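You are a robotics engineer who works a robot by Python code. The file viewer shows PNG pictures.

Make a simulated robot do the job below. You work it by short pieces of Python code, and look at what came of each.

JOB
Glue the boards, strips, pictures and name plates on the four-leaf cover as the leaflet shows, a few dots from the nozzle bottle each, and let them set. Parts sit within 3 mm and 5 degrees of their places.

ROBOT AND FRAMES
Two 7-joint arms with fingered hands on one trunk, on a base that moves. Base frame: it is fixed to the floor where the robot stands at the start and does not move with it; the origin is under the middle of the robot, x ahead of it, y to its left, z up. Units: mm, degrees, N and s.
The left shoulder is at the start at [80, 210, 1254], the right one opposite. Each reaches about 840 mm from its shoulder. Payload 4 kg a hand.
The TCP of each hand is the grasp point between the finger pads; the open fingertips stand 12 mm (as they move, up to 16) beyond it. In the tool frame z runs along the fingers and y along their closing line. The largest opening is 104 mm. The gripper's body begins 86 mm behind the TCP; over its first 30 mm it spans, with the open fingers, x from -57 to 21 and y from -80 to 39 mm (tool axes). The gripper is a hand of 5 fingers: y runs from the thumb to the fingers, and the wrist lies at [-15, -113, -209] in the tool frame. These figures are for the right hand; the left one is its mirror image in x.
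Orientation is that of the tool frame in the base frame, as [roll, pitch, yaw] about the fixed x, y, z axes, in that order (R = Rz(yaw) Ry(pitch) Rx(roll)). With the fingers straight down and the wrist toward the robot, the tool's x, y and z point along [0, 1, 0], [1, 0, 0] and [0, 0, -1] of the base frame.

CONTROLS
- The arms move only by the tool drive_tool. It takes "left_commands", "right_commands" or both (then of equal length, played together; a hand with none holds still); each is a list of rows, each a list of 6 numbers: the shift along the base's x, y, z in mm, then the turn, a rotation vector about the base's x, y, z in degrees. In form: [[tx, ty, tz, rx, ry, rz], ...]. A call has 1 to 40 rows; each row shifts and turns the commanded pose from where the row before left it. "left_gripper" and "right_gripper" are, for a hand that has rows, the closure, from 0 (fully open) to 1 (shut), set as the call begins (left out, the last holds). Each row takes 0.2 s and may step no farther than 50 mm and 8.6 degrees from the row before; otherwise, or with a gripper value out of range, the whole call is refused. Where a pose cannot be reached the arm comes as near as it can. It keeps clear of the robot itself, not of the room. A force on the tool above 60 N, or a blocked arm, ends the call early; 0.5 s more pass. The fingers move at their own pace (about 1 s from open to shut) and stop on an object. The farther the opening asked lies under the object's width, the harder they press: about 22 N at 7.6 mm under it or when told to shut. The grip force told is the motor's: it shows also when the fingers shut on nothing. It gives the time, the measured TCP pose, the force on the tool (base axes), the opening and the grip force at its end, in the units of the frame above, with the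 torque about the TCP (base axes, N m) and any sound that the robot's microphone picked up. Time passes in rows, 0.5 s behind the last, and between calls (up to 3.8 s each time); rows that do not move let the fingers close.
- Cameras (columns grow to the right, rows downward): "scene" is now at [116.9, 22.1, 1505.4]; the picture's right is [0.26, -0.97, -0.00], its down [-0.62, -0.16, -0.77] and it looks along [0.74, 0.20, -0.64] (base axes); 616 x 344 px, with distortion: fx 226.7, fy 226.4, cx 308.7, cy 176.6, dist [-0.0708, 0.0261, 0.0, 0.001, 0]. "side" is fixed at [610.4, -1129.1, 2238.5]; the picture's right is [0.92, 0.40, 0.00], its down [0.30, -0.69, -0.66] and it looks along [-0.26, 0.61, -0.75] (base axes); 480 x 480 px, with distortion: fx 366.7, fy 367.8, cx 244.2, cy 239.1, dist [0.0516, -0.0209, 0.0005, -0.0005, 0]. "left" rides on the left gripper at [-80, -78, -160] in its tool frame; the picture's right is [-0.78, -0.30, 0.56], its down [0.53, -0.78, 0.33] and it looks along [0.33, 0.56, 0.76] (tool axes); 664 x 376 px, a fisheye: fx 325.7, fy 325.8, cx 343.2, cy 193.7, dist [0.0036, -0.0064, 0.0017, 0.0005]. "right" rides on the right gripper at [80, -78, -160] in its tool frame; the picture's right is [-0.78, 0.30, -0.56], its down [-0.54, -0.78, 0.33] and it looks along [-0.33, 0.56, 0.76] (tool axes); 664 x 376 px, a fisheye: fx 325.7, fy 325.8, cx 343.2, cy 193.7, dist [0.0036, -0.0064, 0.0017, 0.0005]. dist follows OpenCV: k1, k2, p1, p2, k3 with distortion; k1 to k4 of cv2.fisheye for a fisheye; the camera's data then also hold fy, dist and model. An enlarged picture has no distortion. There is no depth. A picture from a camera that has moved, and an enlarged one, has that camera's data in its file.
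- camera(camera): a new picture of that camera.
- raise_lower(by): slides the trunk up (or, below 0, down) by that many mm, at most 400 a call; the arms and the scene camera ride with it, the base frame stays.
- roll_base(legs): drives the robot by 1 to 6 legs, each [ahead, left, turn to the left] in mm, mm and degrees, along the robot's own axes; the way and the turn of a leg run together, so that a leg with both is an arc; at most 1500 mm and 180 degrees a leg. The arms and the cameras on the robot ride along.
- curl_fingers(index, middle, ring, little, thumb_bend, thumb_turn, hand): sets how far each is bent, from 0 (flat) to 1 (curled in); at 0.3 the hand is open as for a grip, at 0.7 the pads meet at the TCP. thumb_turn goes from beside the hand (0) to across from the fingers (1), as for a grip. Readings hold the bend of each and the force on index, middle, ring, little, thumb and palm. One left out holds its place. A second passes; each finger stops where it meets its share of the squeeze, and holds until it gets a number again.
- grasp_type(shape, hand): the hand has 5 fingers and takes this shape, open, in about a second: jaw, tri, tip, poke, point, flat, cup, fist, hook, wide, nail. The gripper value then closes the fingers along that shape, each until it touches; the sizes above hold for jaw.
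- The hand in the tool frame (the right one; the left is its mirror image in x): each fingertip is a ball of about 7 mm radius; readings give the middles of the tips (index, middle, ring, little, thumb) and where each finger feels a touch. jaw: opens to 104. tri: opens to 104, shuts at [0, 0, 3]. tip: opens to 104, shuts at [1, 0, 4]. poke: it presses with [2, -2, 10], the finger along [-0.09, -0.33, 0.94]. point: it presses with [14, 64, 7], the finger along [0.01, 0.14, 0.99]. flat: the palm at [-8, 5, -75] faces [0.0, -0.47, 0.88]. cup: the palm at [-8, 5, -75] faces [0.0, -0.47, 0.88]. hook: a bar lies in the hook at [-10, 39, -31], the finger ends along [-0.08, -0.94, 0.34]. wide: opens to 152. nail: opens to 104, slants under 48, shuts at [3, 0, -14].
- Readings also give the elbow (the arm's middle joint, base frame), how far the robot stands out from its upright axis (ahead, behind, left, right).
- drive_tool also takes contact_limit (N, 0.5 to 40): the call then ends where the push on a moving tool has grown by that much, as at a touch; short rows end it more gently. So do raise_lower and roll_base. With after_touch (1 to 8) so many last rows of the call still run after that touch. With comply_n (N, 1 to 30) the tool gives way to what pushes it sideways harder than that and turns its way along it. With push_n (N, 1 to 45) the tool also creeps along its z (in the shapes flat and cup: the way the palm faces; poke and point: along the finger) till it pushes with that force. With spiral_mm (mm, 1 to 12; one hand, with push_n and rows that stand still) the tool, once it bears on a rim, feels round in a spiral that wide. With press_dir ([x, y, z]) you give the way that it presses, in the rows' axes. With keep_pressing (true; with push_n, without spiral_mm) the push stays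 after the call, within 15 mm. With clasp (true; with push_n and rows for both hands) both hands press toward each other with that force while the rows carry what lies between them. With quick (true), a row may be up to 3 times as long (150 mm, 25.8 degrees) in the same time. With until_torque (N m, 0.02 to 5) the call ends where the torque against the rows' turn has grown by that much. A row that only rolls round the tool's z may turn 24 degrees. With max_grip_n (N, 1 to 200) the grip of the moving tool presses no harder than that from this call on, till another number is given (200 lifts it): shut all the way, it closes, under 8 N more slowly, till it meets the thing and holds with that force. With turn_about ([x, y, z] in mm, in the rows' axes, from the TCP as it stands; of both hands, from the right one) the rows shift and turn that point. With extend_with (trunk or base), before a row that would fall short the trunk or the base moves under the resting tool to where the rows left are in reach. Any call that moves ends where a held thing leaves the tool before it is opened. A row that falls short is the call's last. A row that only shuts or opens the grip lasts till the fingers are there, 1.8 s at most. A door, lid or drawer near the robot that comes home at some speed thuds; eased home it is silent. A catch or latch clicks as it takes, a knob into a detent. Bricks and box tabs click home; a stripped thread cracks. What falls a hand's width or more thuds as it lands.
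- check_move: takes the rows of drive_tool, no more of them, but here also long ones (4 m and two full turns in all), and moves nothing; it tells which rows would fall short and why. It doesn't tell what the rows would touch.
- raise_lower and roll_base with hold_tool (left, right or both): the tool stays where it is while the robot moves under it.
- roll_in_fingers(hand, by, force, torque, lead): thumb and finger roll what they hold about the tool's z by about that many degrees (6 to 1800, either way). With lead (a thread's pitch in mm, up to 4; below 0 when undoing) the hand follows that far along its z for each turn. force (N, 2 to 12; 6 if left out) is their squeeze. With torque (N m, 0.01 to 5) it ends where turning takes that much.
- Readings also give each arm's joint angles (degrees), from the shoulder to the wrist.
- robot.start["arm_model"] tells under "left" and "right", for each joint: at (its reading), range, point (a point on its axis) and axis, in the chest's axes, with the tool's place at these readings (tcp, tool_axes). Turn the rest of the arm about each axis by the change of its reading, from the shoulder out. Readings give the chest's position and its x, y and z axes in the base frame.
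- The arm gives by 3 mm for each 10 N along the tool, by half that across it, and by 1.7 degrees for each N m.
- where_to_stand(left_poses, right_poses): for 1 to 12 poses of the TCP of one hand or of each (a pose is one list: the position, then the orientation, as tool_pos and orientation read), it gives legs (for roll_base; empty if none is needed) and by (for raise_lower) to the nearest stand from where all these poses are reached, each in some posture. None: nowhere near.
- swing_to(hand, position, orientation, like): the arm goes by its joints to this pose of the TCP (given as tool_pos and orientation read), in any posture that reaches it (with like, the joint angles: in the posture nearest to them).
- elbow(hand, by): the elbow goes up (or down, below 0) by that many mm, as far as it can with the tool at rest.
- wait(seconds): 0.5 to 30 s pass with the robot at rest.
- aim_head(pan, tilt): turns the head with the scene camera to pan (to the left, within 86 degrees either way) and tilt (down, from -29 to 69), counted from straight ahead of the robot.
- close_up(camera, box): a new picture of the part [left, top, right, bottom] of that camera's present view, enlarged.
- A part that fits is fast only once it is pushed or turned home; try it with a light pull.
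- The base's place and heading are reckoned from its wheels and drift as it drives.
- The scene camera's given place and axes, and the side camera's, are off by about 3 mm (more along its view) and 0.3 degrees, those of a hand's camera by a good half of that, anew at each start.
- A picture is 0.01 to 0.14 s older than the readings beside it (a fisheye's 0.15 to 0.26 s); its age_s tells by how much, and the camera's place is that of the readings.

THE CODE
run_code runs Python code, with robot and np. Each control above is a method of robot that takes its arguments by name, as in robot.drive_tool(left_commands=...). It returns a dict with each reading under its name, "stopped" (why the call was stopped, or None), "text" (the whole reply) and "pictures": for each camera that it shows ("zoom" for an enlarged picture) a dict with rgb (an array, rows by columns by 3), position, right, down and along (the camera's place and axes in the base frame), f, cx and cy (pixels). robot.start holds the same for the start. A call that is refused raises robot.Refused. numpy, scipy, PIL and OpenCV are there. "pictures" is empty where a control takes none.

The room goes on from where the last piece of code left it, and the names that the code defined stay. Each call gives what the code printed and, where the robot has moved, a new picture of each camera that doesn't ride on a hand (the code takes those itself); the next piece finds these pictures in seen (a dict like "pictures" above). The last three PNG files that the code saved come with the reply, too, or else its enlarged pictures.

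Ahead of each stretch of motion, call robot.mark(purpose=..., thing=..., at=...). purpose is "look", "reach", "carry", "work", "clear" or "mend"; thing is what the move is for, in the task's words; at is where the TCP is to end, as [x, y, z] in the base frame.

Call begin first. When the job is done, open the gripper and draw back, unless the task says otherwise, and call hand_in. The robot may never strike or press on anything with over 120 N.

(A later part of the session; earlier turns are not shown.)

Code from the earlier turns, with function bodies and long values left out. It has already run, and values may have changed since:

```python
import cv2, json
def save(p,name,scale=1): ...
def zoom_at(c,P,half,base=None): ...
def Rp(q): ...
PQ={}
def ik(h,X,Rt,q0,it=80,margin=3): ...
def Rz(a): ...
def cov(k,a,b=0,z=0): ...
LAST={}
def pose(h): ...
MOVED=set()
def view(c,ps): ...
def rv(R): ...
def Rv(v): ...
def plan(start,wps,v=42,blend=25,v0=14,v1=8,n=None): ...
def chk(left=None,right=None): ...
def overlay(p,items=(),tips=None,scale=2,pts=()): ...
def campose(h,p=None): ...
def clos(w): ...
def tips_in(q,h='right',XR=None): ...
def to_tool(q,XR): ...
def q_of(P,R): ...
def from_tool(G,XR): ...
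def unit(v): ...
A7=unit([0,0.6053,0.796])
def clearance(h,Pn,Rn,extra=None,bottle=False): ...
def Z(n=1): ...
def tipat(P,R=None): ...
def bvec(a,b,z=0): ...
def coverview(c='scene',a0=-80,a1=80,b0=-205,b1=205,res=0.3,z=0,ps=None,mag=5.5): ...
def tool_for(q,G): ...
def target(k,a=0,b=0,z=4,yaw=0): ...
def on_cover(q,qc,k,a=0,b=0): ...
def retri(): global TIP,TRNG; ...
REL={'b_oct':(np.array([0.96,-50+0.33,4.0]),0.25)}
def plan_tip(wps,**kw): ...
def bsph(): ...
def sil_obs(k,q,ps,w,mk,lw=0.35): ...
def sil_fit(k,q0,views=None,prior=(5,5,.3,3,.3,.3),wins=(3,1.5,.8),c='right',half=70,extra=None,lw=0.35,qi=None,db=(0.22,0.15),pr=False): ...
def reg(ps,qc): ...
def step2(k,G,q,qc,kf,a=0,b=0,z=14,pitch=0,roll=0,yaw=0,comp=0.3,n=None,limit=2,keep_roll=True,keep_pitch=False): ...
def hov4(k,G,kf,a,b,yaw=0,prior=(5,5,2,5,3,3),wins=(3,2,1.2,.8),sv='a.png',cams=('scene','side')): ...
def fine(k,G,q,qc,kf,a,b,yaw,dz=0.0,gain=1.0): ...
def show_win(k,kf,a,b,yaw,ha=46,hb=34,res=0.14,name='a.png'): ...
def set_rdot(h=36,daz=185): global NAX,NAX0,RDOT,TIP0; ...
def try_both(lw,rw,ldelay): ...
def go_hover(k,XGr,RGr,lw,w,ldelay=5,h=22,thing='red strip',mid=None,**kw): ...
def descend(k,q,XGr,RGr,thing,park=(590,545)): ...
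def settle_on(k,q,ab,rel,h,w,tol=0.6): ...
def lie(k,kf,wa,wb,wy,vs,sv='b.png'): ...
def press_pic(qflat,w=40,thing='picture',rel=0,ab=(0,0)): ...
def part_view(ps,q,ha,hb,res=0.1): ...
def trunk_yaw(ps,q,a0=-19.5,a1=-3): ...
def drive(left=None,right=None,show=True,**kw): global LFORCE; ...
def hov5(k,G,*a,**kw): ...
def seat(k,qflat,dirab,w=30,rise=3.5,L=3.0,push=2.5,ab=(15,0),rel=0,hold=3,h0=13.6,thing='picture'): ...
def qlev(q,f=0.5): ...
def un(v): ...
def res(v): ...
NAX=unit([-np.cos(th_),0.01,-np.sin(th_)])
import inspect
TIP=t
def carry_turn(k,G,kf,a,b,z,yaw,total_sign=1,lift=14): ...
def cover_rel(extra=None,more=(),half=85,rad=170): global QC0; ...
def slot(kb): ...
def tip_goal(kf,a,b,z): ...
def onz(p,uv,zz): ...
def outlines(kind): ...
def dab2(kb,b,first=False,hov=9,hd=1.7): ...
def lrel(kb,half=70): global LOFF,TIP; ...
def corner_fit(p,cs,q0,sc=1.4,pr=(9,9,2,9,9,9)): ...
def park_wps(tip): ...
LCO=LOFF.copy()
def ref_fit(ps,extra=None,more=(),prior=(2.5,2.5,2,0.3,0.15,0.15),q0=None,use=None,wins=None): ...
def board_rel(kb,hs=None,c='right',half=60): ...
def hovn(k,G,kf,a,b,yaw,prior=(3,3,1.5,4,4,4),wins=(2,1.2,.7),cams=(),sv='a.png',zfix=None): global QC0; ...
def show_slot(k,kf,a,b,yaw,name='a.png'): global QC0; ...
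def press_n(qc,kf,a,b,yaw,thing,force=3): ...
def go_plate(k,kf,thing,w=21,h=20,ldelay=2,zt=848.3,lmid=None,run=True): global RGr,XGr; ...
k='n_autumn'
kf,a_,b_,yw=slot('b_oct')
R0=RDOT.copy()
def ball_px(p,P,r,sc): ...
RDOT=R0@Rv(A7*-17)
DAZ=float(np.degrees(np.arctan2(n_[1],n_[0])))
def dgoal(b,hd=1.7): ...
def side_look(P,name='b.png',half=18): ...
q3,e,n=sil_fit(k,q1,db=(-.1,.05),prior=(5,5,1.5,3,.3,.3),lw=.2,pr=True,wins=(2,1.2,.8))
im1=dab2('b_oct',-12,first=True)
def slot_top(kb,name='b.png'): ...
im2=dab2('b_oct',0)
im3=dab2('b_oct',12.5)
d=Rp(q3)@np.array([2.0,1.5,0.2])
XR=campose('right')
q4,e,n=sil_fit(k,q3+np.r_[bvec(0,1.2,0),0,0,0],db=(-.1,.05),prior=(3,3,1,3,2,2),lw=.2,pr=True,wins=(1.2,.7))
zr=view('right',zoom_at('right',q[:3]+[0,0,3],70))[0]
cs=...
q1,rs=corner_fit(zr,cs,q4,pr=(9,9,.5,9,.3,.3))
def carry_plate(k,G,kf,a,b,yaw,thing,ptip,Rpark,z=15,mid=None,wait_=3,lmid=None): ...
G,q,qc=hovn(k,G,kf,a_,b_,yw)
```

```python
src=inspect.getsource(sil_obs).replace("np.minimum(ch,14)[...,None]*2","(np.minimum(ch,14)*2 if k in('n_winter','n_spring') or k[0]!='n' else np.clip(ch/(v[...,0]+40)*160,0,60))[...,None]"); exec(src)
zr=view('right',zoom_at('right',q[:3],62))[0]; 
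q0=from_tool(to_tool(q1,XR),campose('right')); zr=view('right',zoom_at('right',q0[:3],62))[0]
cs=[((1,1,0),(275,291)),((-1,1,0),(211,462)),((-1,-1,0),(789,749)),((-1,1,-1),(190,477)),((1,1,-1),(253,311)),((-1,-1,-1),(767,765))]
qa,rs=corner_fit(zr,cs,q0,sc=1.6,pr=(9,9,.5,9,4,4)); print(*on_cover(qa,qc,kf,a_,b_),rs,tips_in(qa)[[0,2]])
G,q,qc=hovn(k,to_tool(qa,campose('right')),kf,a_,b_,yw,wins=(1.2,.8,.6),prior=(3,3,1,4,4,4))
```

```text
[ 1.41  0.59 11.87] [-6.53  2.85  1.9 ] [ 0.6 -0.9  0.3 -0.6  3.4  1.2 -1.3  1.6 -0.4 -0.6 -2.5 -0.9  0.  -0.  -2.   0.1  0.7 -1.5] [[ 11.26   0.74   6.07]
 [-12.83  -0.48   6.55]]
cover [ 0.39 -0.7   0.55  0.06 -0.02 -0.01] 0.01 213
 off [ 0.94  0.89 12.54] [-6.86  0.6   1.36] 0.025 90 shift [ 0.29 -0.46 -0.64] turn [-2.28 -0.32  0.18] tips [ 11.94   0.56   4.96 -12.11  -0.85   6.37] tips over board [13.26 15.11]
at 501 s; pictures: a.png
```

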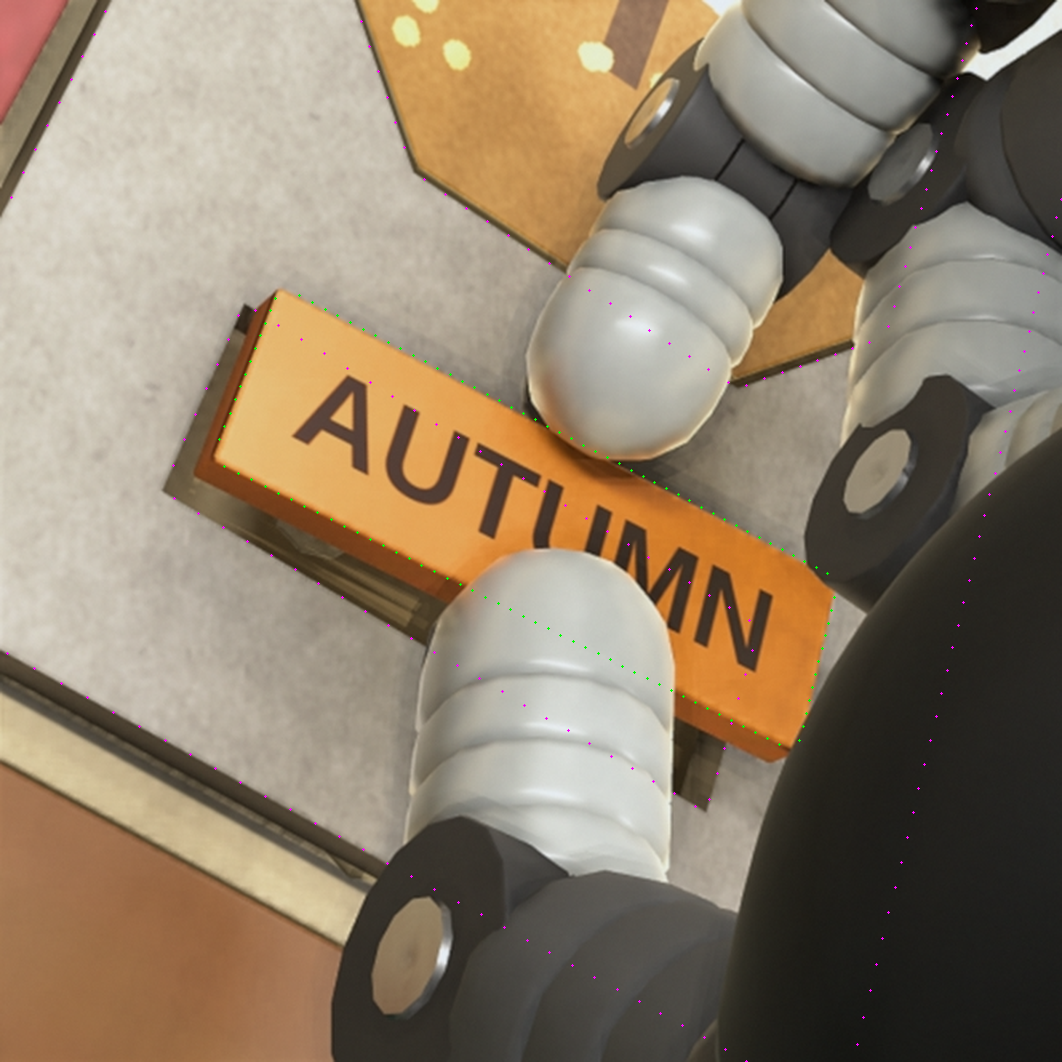

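```python
step2(k,G,q,qc,kf,a_,b_,z=8.6,yaw=yw,keep_roll=False,roll=-2,keep_pitch=True,limit=1.5)
G,q,qc=hovn(k,G,kf,a_,b_,yw,wins=(1.5,.8,.6),prior=(3,3,1,4,4,4))
```

```text
cmd [-0.77 -0.06 -4.13] [ 4.84  0.38 -1.38] got [-2.02 -2.35 -4.47] [ 4.75  0.18 -1.58] F [-0.06, -0.04, 0.06] [[-0.3, 6.1, -7.2], None, None, None, [-1.3, -8.8, -8.2]] t=502.8
cover [-0.47 -3.12 -0.29  0.02  0.02 -0.01] 0.01 196
 off [-0.65  0.48  9.37] [-1.74  0.33  1.99] 0.019 90 shift [ 0.13 -0.46 -0.31] turn [ 0.16  0.39 -2.15] tips [ 12.42   0.02   4.63 -11.67  -0.48   6.08] tips over board [ 9.91 11.53]
at 503 s; pictures: scene, side, a.png
```

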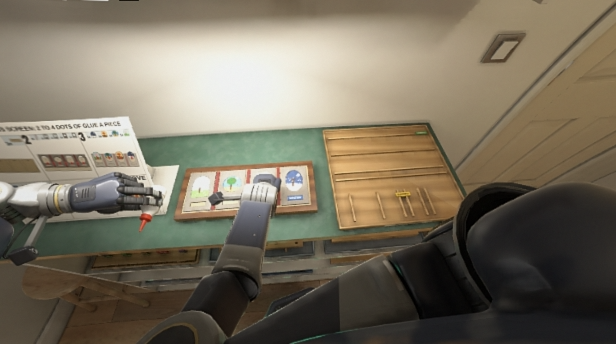

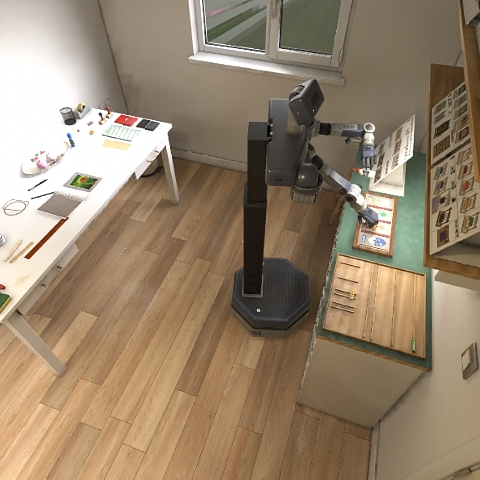

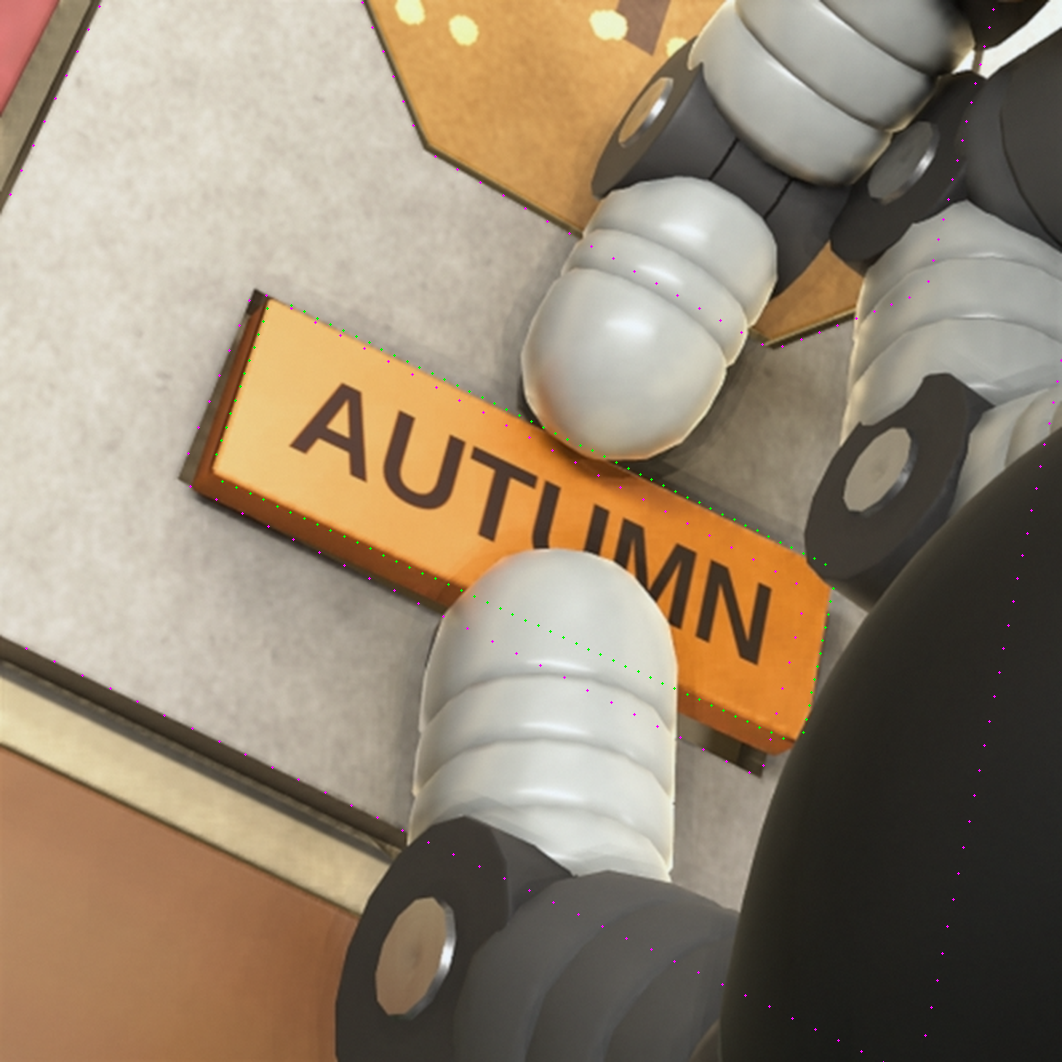

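```python
step2(k,G,q,qc,kf,a_,b_,z=7.4,yaw=yw-0.4,keep_roll=True,keep_pitch=True,limit=1.5,comp=0.1)
G,q,qc=hovn(k,G,kf,a_,b_,yw,wins=(1.5,.8,.6),prior=(3,3,1,4,4,4))
```

```text
cmd [ 0.53 -0.45 -1.97] [-0.   -0.03 -2.39] got [ 1.08  1.94 -0.4 ] [ 0.15  0.02 -2.62] F [0.63, -0.04, -0.25] [[-0.6, 4.9, -6.8], None, None, None, [-1.9, -7.8, -6.8]] t=504.0
cover [ 0.06 -1.24  1.28 -0.02  0.01 -0.02] 0.01 177
 off [-0.7   0.72  7.9 ] [-1.35 -0.6  -0.32] 0.026 91 shift [ 0.19 -0.72 -0.47] turn [-0.94  0.28 -0.35] tips [ 12.09  -0.33   3.81 -11.5   -1.13   5.53] tips over board [7.84 9.33]
at 504 s; pictures: scene, side, a.png
```

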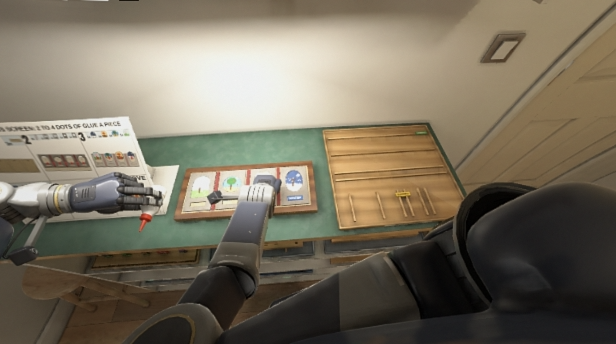

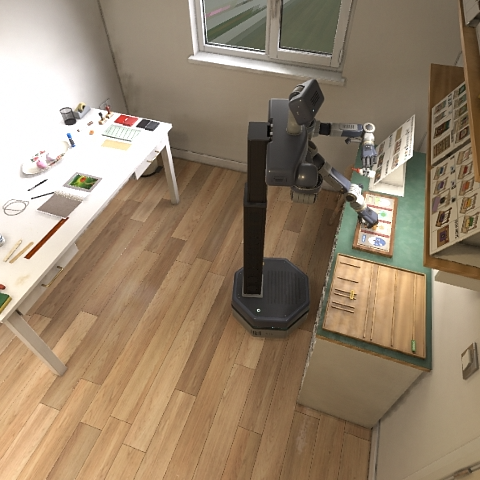

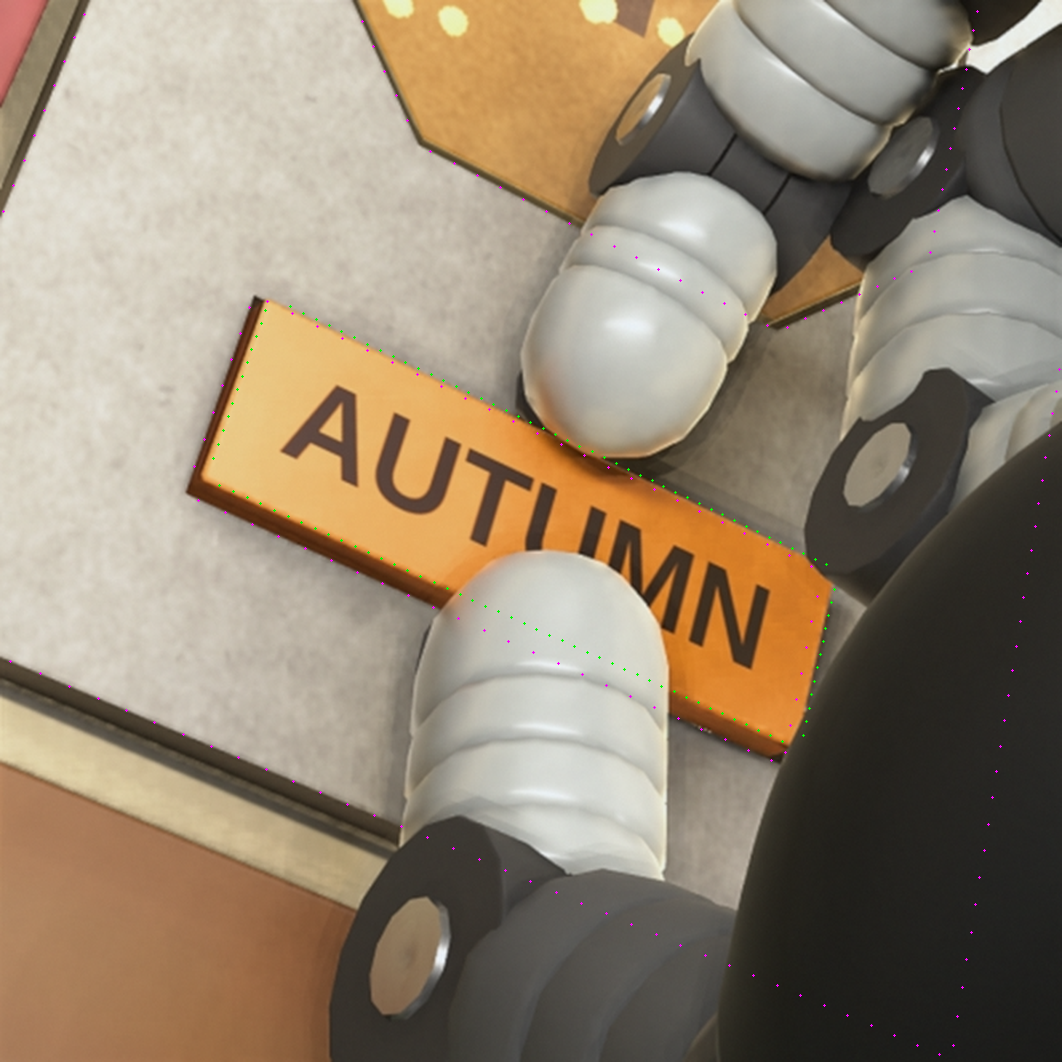

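```python
r=drive(right=Z(3),right_gripper=clos(20),show=False); print(r['clock'],r['right_grip_width'],r['right_mean force'],r['right_finger forces'])
qc=show_slot(k,kf,a_,b_,yw)
```

```text
505.7 20.4 [0.49, -0.15, -0.01] [0.1, 0.1, 0.0, 0.1, 0.0, 0.0]
at 506 s; pictures: scene, side, a.png
```

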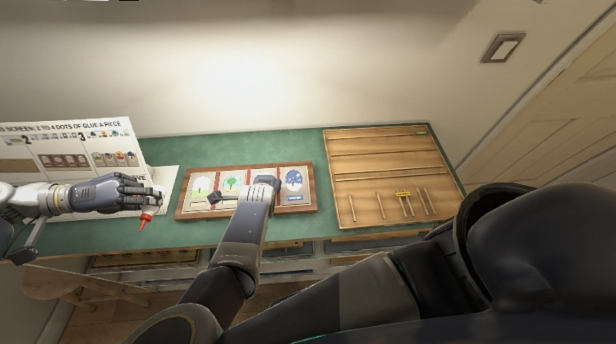

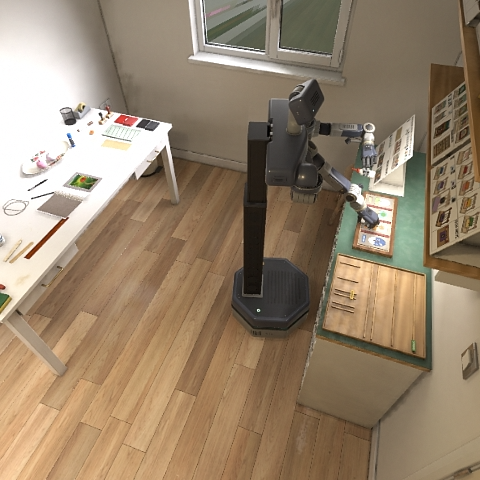

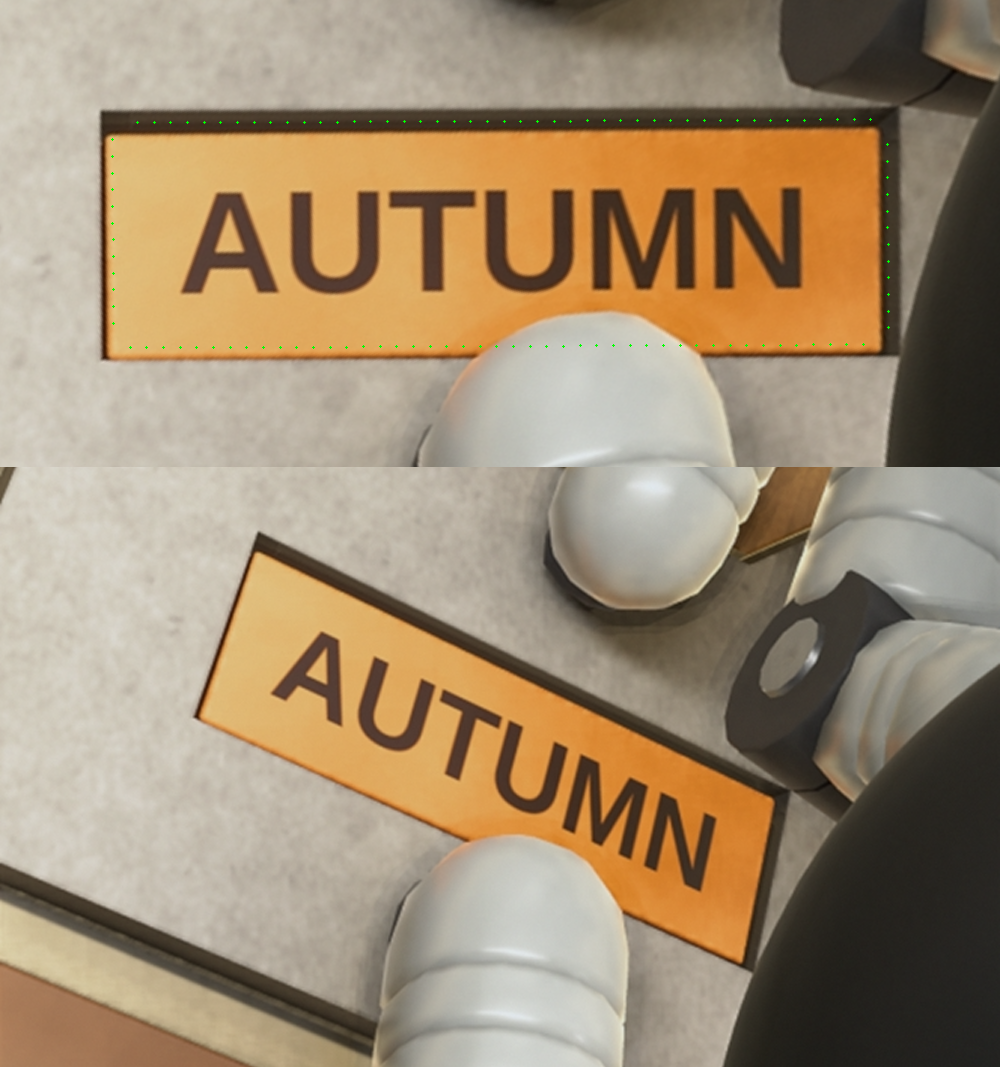

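```python
press_n(qc,kf,a_,b_,yw,'AUTUMN name plate')
REL[k]=(np.array([a_-0.6,-50+b_+0.4,4.]),yw)
qc=show_slot(k,kf,a_,b_,yw)
Rb=np.array(LAST['chest axes']).T; c=np.array(LAST['chest position']); q_now=np.array([37,30,-65,78,96,-68,-163.])
for daz in (115,130,145,160):
    set_rdot(38,daz)
    for ph in (0,-12,-20):
        Rn=RDOT@Rv(A7*ph); out=[]
        for kf_,b__ in((1,-15),(1,12),(0,-15),(0,12)):
            Xn=cov(kf_,-48,b__,1.7)-Rn@TIP; qq_,e=ik('left',Rb.T@(Xn-c),Rb.T@Rn,q_now,it=60,margin=-10); out.append(qq_.round()[[0,2,6]])
        cd=Rn@(np.array([-83,-83,-167.])-TIP); print('  ',daz,ph,(Rn@NAX).round(2),'cam az %.0f h %.0f'%(np.degrees(np.arctan2(cd[1],cd[0]))%360,cd[2]),*out)
```

```text
[-17.75  -3.27  -1.23] [-4.32 -0.13  4.09]
press 509.6 None ['a touch in row 10; it went on from row 11'] [643.9, 306.5, 873.8]
theta 24.4 beta 39.5 [  6.57 -16.37  -5.54]
   115 0 [-0.27  0.58 -0.77] cam az 115 h 38 [  48.  -60. -182.] [  49.  -57. -182.] [  50.  -44. -182.] [  52.  -44. -182.]
   115 -12 [-0.45  0.5  -0.74] cam az 117 h 41 [  46.  -64. -173.] [  48.  -63. -175.] [  50.  -60. -181.] [  41.  -37. -182.]
   115 -20 [-0.56  0.45 -0.7 ] cam az 117 h 44 [  44.  -63. -166.] [  45.  -62. -168.] [  48.  -59. -174.] [  48.  -58. -177.]
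theta 24.4 beta 39.5 [-0. -0. 15.]
   130 0 [-0.41  0.49 -0.77] cam az 130 h 38 [  60.  -70. -177.] [  61.  -68. -179.] [  61.  -60. -182.] [  59.  -56. -182.]
   130 -12 [-0.56  0.37 -0.74] cam az 132 h 41 [  55.  -67. -164.] [  56.  -66. -166.] [  58.  -61. -172.] [  58.  -59. -175.]
   130 -20 [-0.66  0.29 -0.7 ] cam az 132 h 44 [  52.  -66. -156.] [  54.  -64. -159.] [  56.  -60. -165.] [  56.  -58. -167.]
theta 24.4 beta 39.5 [ 0. -0. 15.]
   145 0 [-0.52  0.36 -0.77] cam az 145 h 38 [  72.  -75. -171.] [  72.  -73. -172.] [  71.  -66. -176.] [  70.  -64. -178.]
   145 -12 [-0.64  0.21 -0.74] cam az 147 h 41 [  64.  -72. -156.] [  65.  -69. -158.] [  66.  -64. -163.] [  66.  -62. -166.]
   145 -20 [-0.71  0.11 -0.7 ] cam az 147 h 44 [  60.  -70. -147.] [  62.  -68. -149.] [  63.  -62. -156.] [  63.  -60. -158.]
theta 24.4 beta 39.5 [ 0.  0. 15.]
   160 0 [-0.6   0.22 -0.77] cam az 160 h 38 [  75.  -68. -174.] [  79.  -69. -174.] [  80.  -71. -170.] [  78.  -68. -170.]
   160 -12 [-0.67  0.04 -0.74] cam az 162 h 41 [  72.  -72. -153.] [  74.  -72. -153.] [  74.  -68. -155.] [  73.  -66. -156.]
   160 -20 [-0.71 -0.08 -0.7 ] cam az 162 h 44 [  69.  -72. -141.] [  70.  -71. -142.] [  71.  -67. -146.] [  71.  -65. -148.]
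at 510 s; pictures: scene, side, a.png
```

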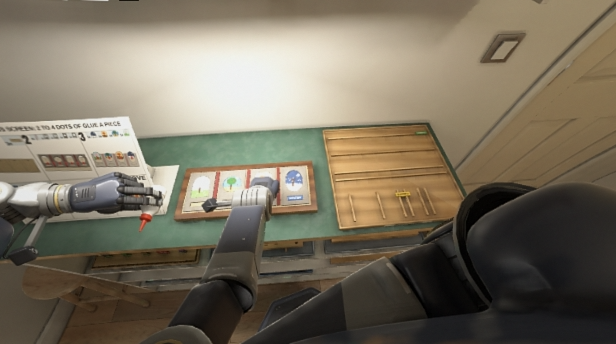

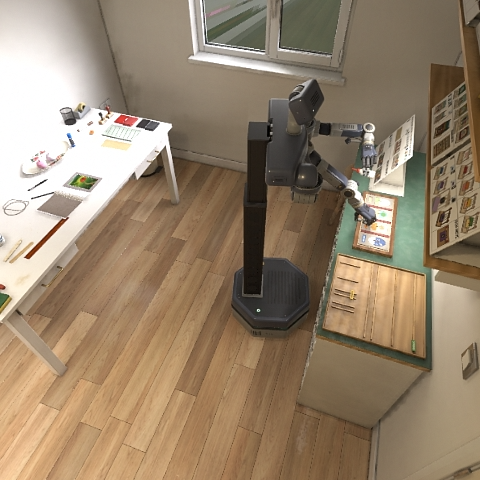

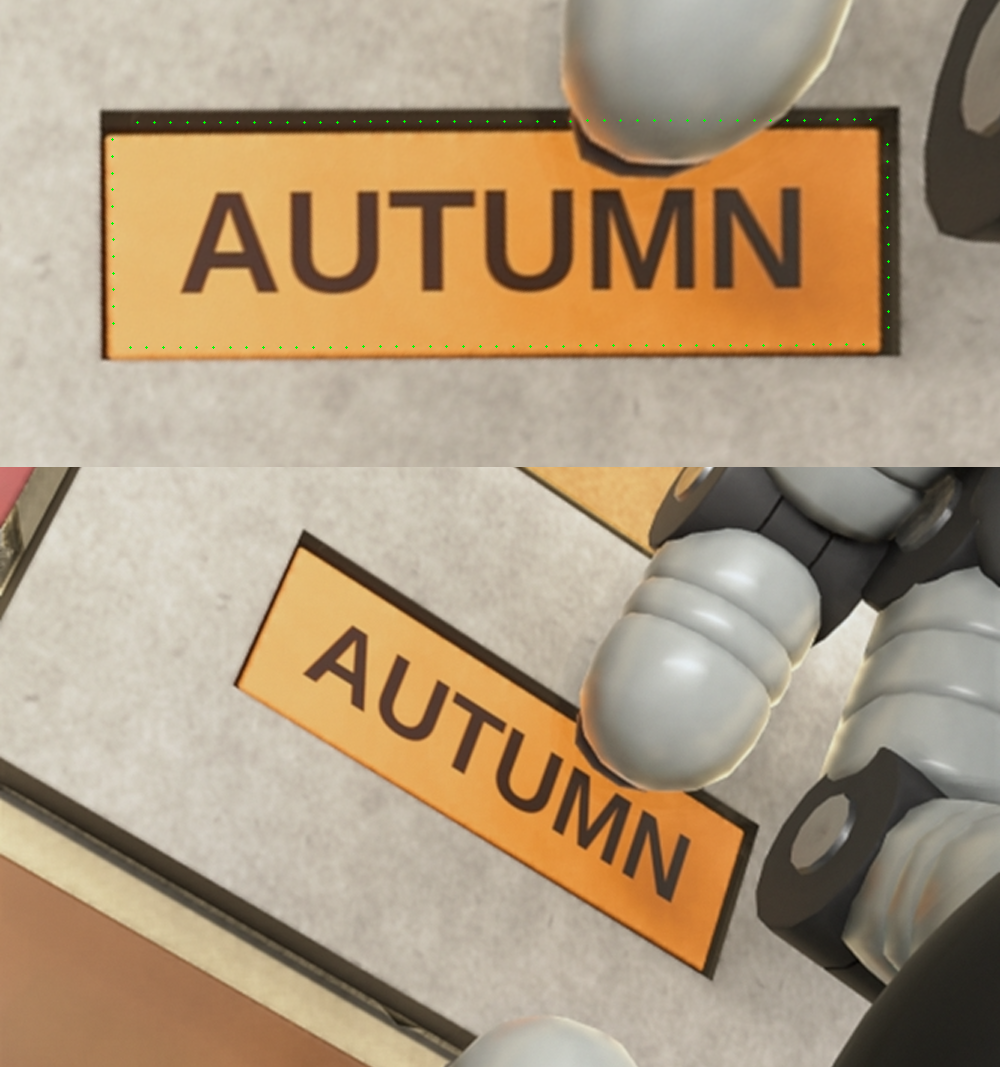

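```python
def aim(h,daz,ph):
    global R0,RDOT,DAZ
    set_rdot(h,daz); R0=RDOT.copy(); RDOT=R0@Rv(A7*ph); n_=RDOT@NAX; DAZ=float(np.degrees(np.arctan2(n_[1],n_[0]))); print(n_,DAZ,dgoal(0))
aim(31,129,-16)
k='n_summer'; kf,a_,b_,yw=slot('b_round'); q=PQ[k]
r=go_plate(k,kf,'SUMMER name plate',ldelay=3)
q2,e,n=sil_fit(k,q,db=(-.1,.05),prior=(5,5,1,3,.3,.3),lw=.2,pr=True); print(q2,e,n); print(tips_in(q2)[[0,2]],campose('right')[0])
zr=view('right',zoom_at('right',q[:3]+[0,0,8],80))[0]; save(overlay(zr,[(k,q2,(0,255,0))],scale=1.4),'a.png')
side_look(q2[:3]+[0,0,12],half=22)
L,qb2,z,P,en=lrel('b_round'); print(TIP,L,LCO,en); save(overlay(z,[('b_round',qb2,(255,0,255))],scale=1.2),'c.png')
```

```text
theta 24.4 beta 37.0 [ -1.47  -2.06 -31.  ]
[-0.58  0.31 -0.75] 151.877610548009 [ 1.75 -2.08  1.7 ]
13 {'cover': (6, 10, 19)}
13 {'bench': (14, 11, 1), 'cover': (17, 0, 1), 'tray': (-3, 11, 1)}
t=514.2 stop=None
 l [696.5, 374.2, 929.7] [-156.5, -71.8, -42.1] F[0.5, 0.4, -0.5] w=32.6 gf=7.3 ff=[2.6, 4.0, 0.0, 0.1, 6.6, 0.0] q=[60, 37, -86, 85, 106, -54, -164]
 r [686.7, -131.8, 865.4] [179.7, 0.2, 95.4] F[0.2, 0.0, -0.3] w=20.6 gf=0.1 ff=[0.0, 0.1, 0.1, 0.0, 0.1, 0.1] q=[-27, 23, 101, 112, 10, -90, -63]
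 left_mean force: [-0.19, 0.11, -0.83] | left_touch: [[-8.6, 17.0, 3.0], [9.2, 16.1, 4.4], -, -, [0.1, -20.6, 2.2]] | right_mean force: [-0.27, -0.05, -0.01] | left joints allow a turn about the tool's z of: [210.0, -170.0] | right joints allow a turn about the tool's z of: [240.0, -40.0]
bias -0.040714105480950655 n [np.int64(60), np.int64(32), np.int64(22), np.int64(3)] sd [0.17 0.11 0.34 0.11 0.12 0.12 0.02]
[ 687.28 -130.43  858.8     5.26   -0.05    0.03] 0.06 117
[[ 18.32   1.8   22.65]
 [-16.77   0.27  22.9 ]] [ 688.6  -131.83  866.98]
[-68.21  -0.73 -27.66] [  2.58 -14.63  10.4 ] [-3.5  -0.33  0.24  0.   -0.14  0.  ] (0.03, 168)
at 514 s; pictures: scene, side, a.png, b.png, c.png
```

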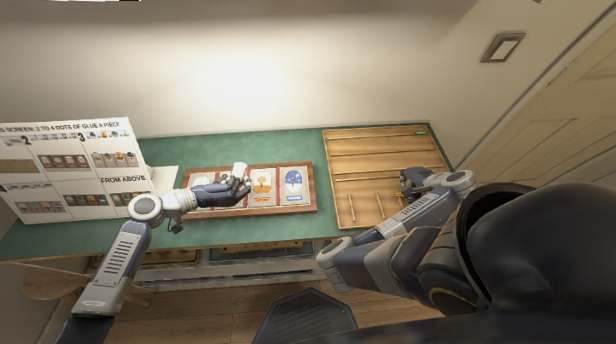

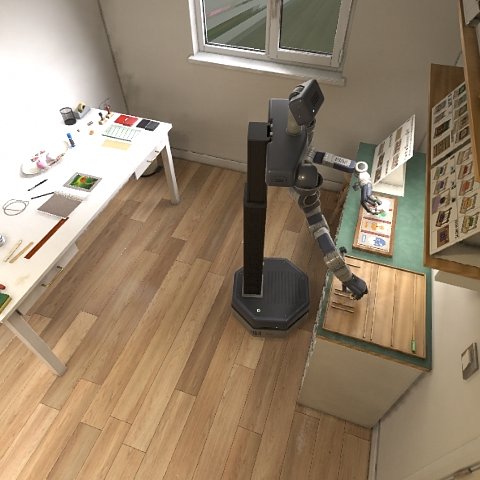

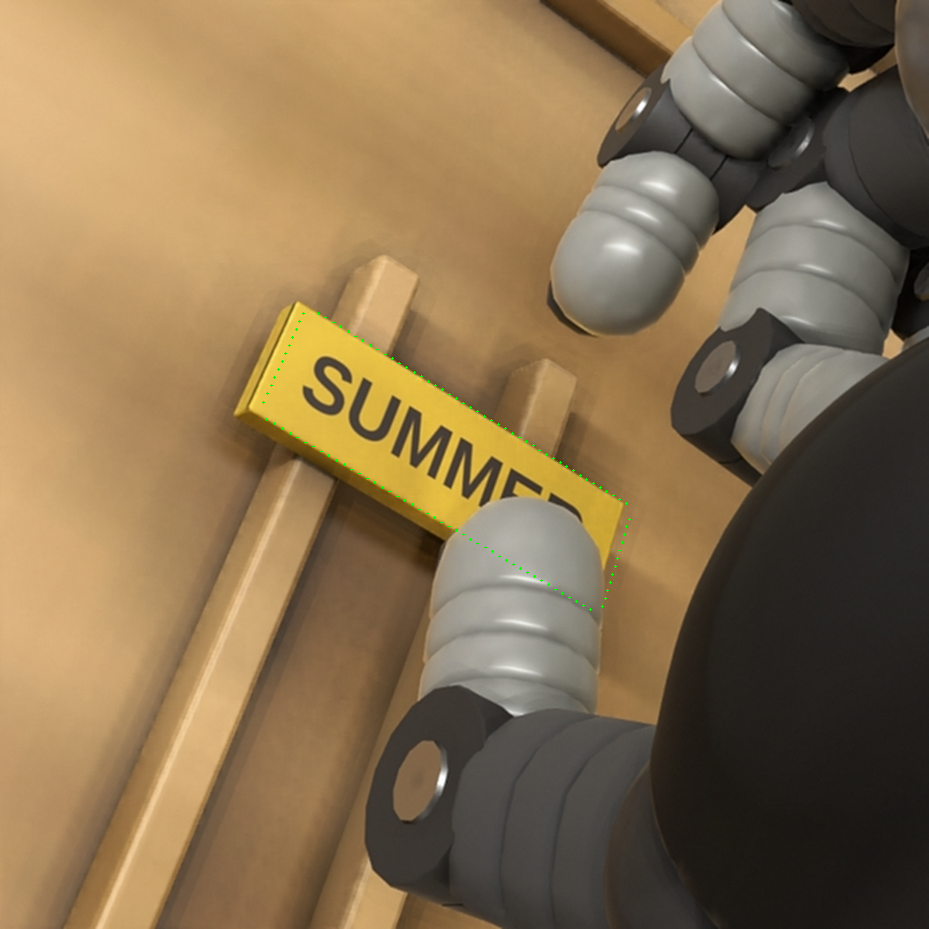

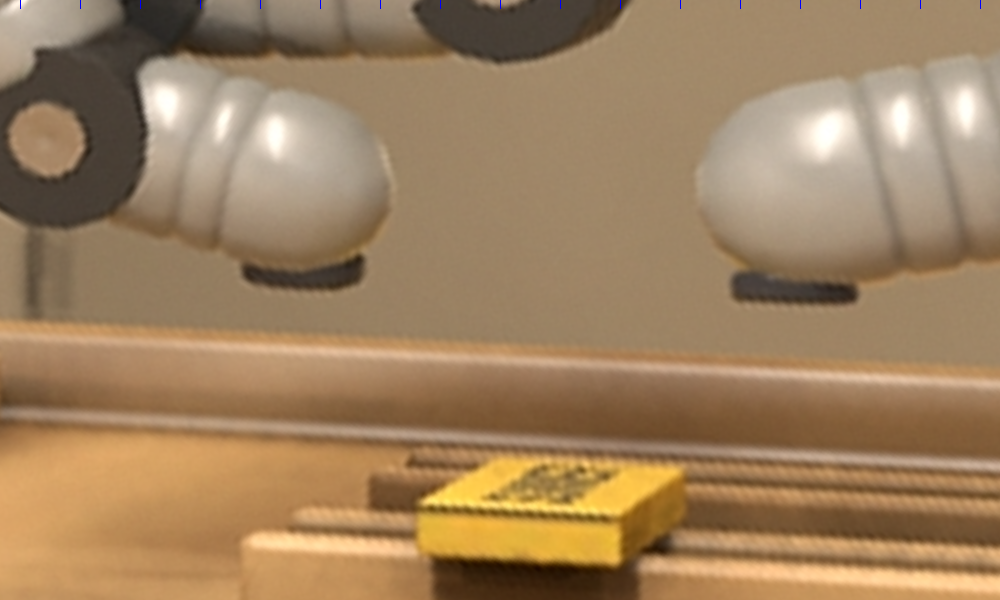

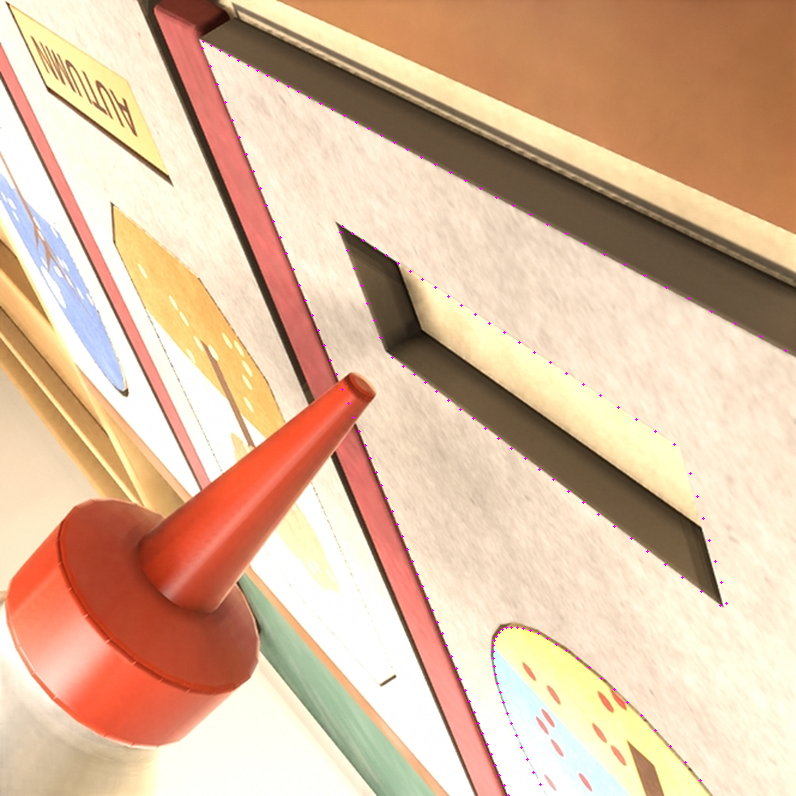

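```python
d=Rp(q2)@np.array([0.8,-0.4,0]); rr=np.array([np.r_[d*.4+[0,0,-5],0,0,0],np.r_[d*.4+[0,0,-5],0,0,0],np.r_[d*.2+[0,0,-4],0,0,0],[0,0,-2.8,0,0,0],[0,0,-1.7,0,0,0],[0,0,-1.0,0,0,0]])
robot.mark(purpose='reach',thing='SUMMER name plate',at=[float(v) for v in pose('right')[0]+rr[:,:3].sum(0)])
r=drive(right=np.vstack([rr,Z(2)]),show=False); print(r['right_tool_pos'],r['right_mean force'])
side_look(q2[:3]+[0,0,3],half=22)
robot.mark(purpose='work',thing='glue dots for the SUMMER name plate',at=[float(v) for v in tipat(tip_goal(kf,a_,b_+13,1.7))])
src=inspect.getsource(dab2).replace("goal=np.array([0,b,hd])-2.6*dr-0.8*np.array([dr[1],-dr[0],0])","goal=np.array([0,b,hd])-2.2*dr-0.8*np.array([dr[1],-dr[0],0])"); exec(src)
im1=dab2('b_round',-12,first=True,hd=1.9)
save(im1,'a.png',1.5); save(slot_top('b_round'),'c.png')
```

```text
[688.4, -131.8, 847.5] [0.12, -0.14, 0.12]
dab b_round -12 from [  2.83 -14.07  10.5 ] to [  1.84 -12.71   2.86] goal [  1.42 -13.86   1.9 ] (0.02, 145) t=517.1 [0.02, -0.06, -0.68]
at 517 s; pictures: scene, side, b.png, a.png, c.png
```

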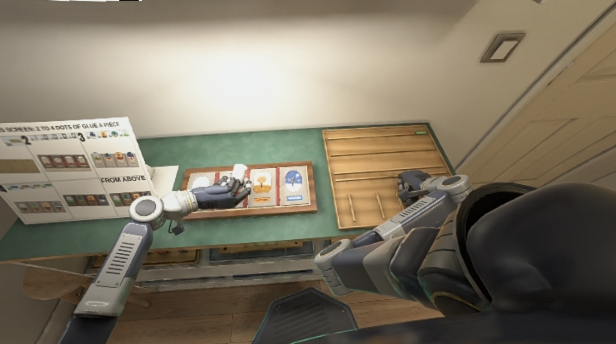

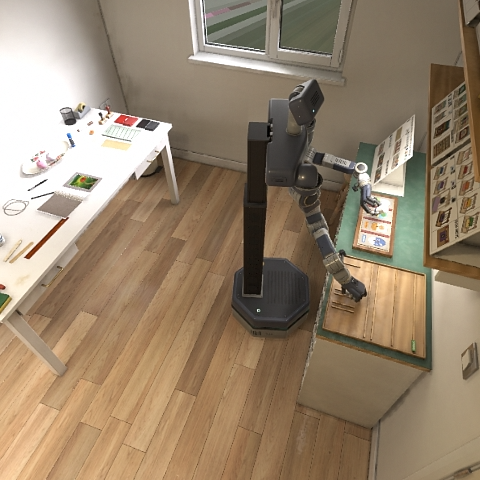

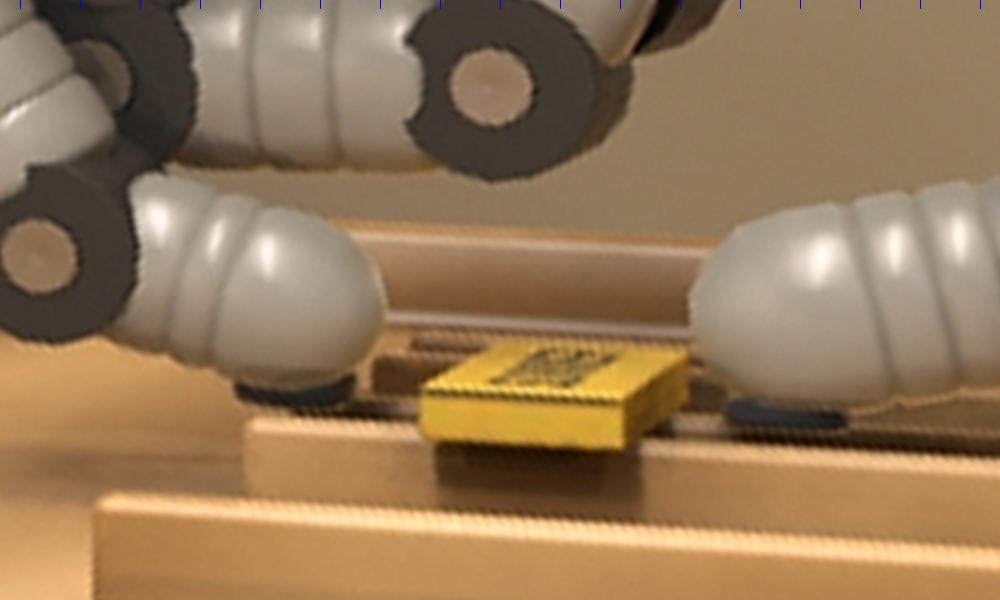

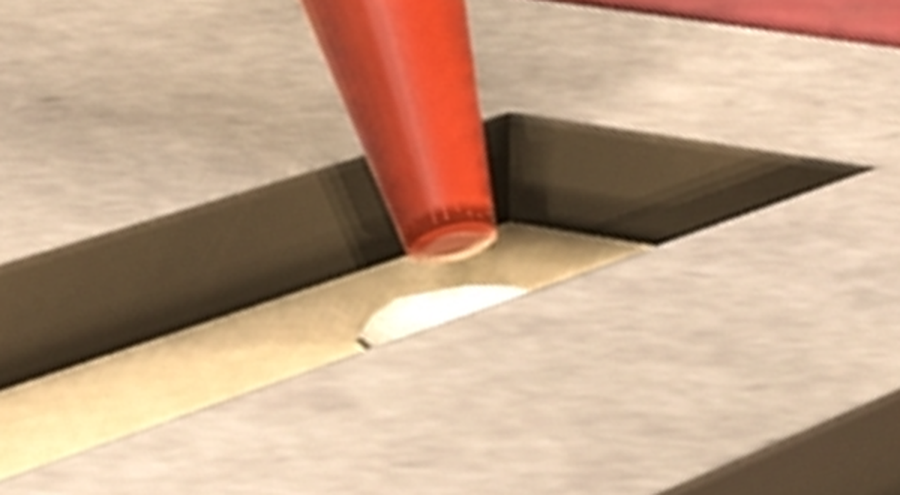

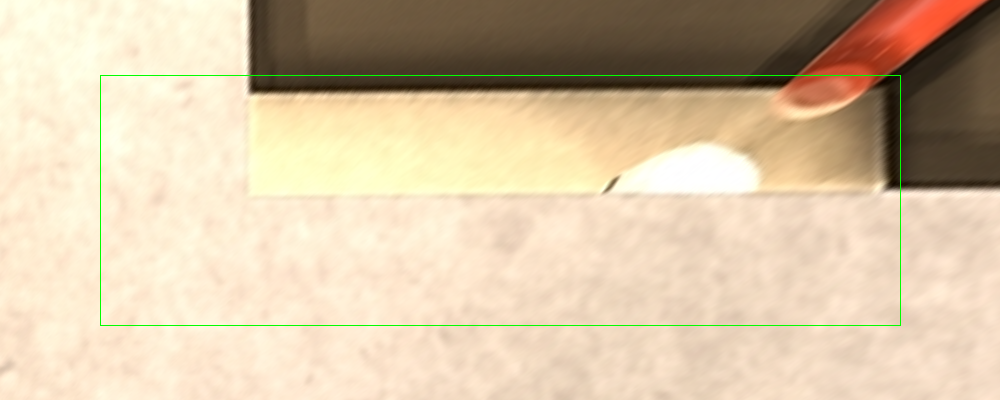

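```python
im2=dab2('b_round',0.5,hd=1.8); im3=dab2('b_round',12.3,hd=1.8); save(np.hstack([im2,im3]),'c.png',1.2)
robot.mark(purpose='reach',thing='SUMMER name plate',at=[float(v) for v in pose('right')[0]])
r=drive(right=np.vstack([[0.1,0,-0.9,0,0,0],Z(4)]),right_gripper=1.0,max_grip_n=5); print(LAST['right_fingertips']); MOVED.add(k)
side_look(q2[:3]+[0,0,3],half=22)
XR=campose('right'); q4,e,n=sil_fit(k,q2+np.r_[bvec(0,1.0,-1),0,0,0],db=(-.1,.05),prior=(3,3,1,3,2,2),lw=.2,pr=True,wins=(2,1.2,.7)); print(q4,e,n); print(tips_in(q4)[[0,2]])
zr=view('right',zoom_at('right',q[:3]+[0,0,3],70))[0]; save(overlay(zr,[(k,q4,(0,0,255))],scale=1.4),'a.png')
```

```text
dab b_round 0.5 from [ 1.6  -1.84  9.04] to [ 3.47 -2.36  1.87] goal [ 1.42 -1.36  1.8 ] (0.03, 139) t=519.5 [0.05, 0.11, -0.91]
dab b_round 12.3 from [ 0.23 11.05  8.71] to [1.67 8.98 1.46] goal [ 1.42 10.44  1.8 ] (0.01, 139) t=521.9 [-0.29, -0.06, -0.8]
t=523.7 stop=None
 l [694.9, 398.6, 921.6] [-156.5, -71.8, -42.1] F[0.4, 0.3, -1.1] w=32.6 gf=6.3 ff=[2.5, 3.9, 0.0, 0.0, 6.6, 0.1] q=[62, 37, -84, 82, 108, -58, -168]
 r [688.2, -131.4, 847.5] [179.8, 0.2, 95.4] F[0.0, -0.9, 0.2] w=9.1 gf=5.2 ff=[3.5, 0.0, 0.0, 0.0, 3.9, 0.1] q=[-30, 23, 105, 109, 11, -86, -64]
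 left_mean force: [0.19, -0.07, -1.18] | left_touch: [[-7.9, 16.3, 3.5], [9.3, 16.3, 4.4], -, -, [-0.8, -21.5, 2.3]] | right_mean force: [0.17, -0.29, 0.69] | right_touch: [[0.1, 5.6, -7.9], -, -, -, [0.5, -7.9, -9.1]] | right joints allow a turn about the tool's z of: [80.0, -50.0]
[[4.0, 11.0, -12.7], [-8.1, -3.7, -55.0], [-24.8, -5.7, -62.4], [-36.1, -6.2, -67.9], [2.9, -12.8, -15.2]]
bias -0.06470608076470115 n [np.int64(37), np.int64(19), np.int64(22), np.int64(0)] sd [0.2  0.12 0.35 0.33 0.67 0.63 0.02]
[ 686.03 -130.5   858.49    6.18   -1.47    0.41] 0.032 78
[[ 12.3    1.2    2.43]
 [-11.45   0.37   5.45]]
at 524 s; pictures: scene, side, c.png, b.png, a.png
```

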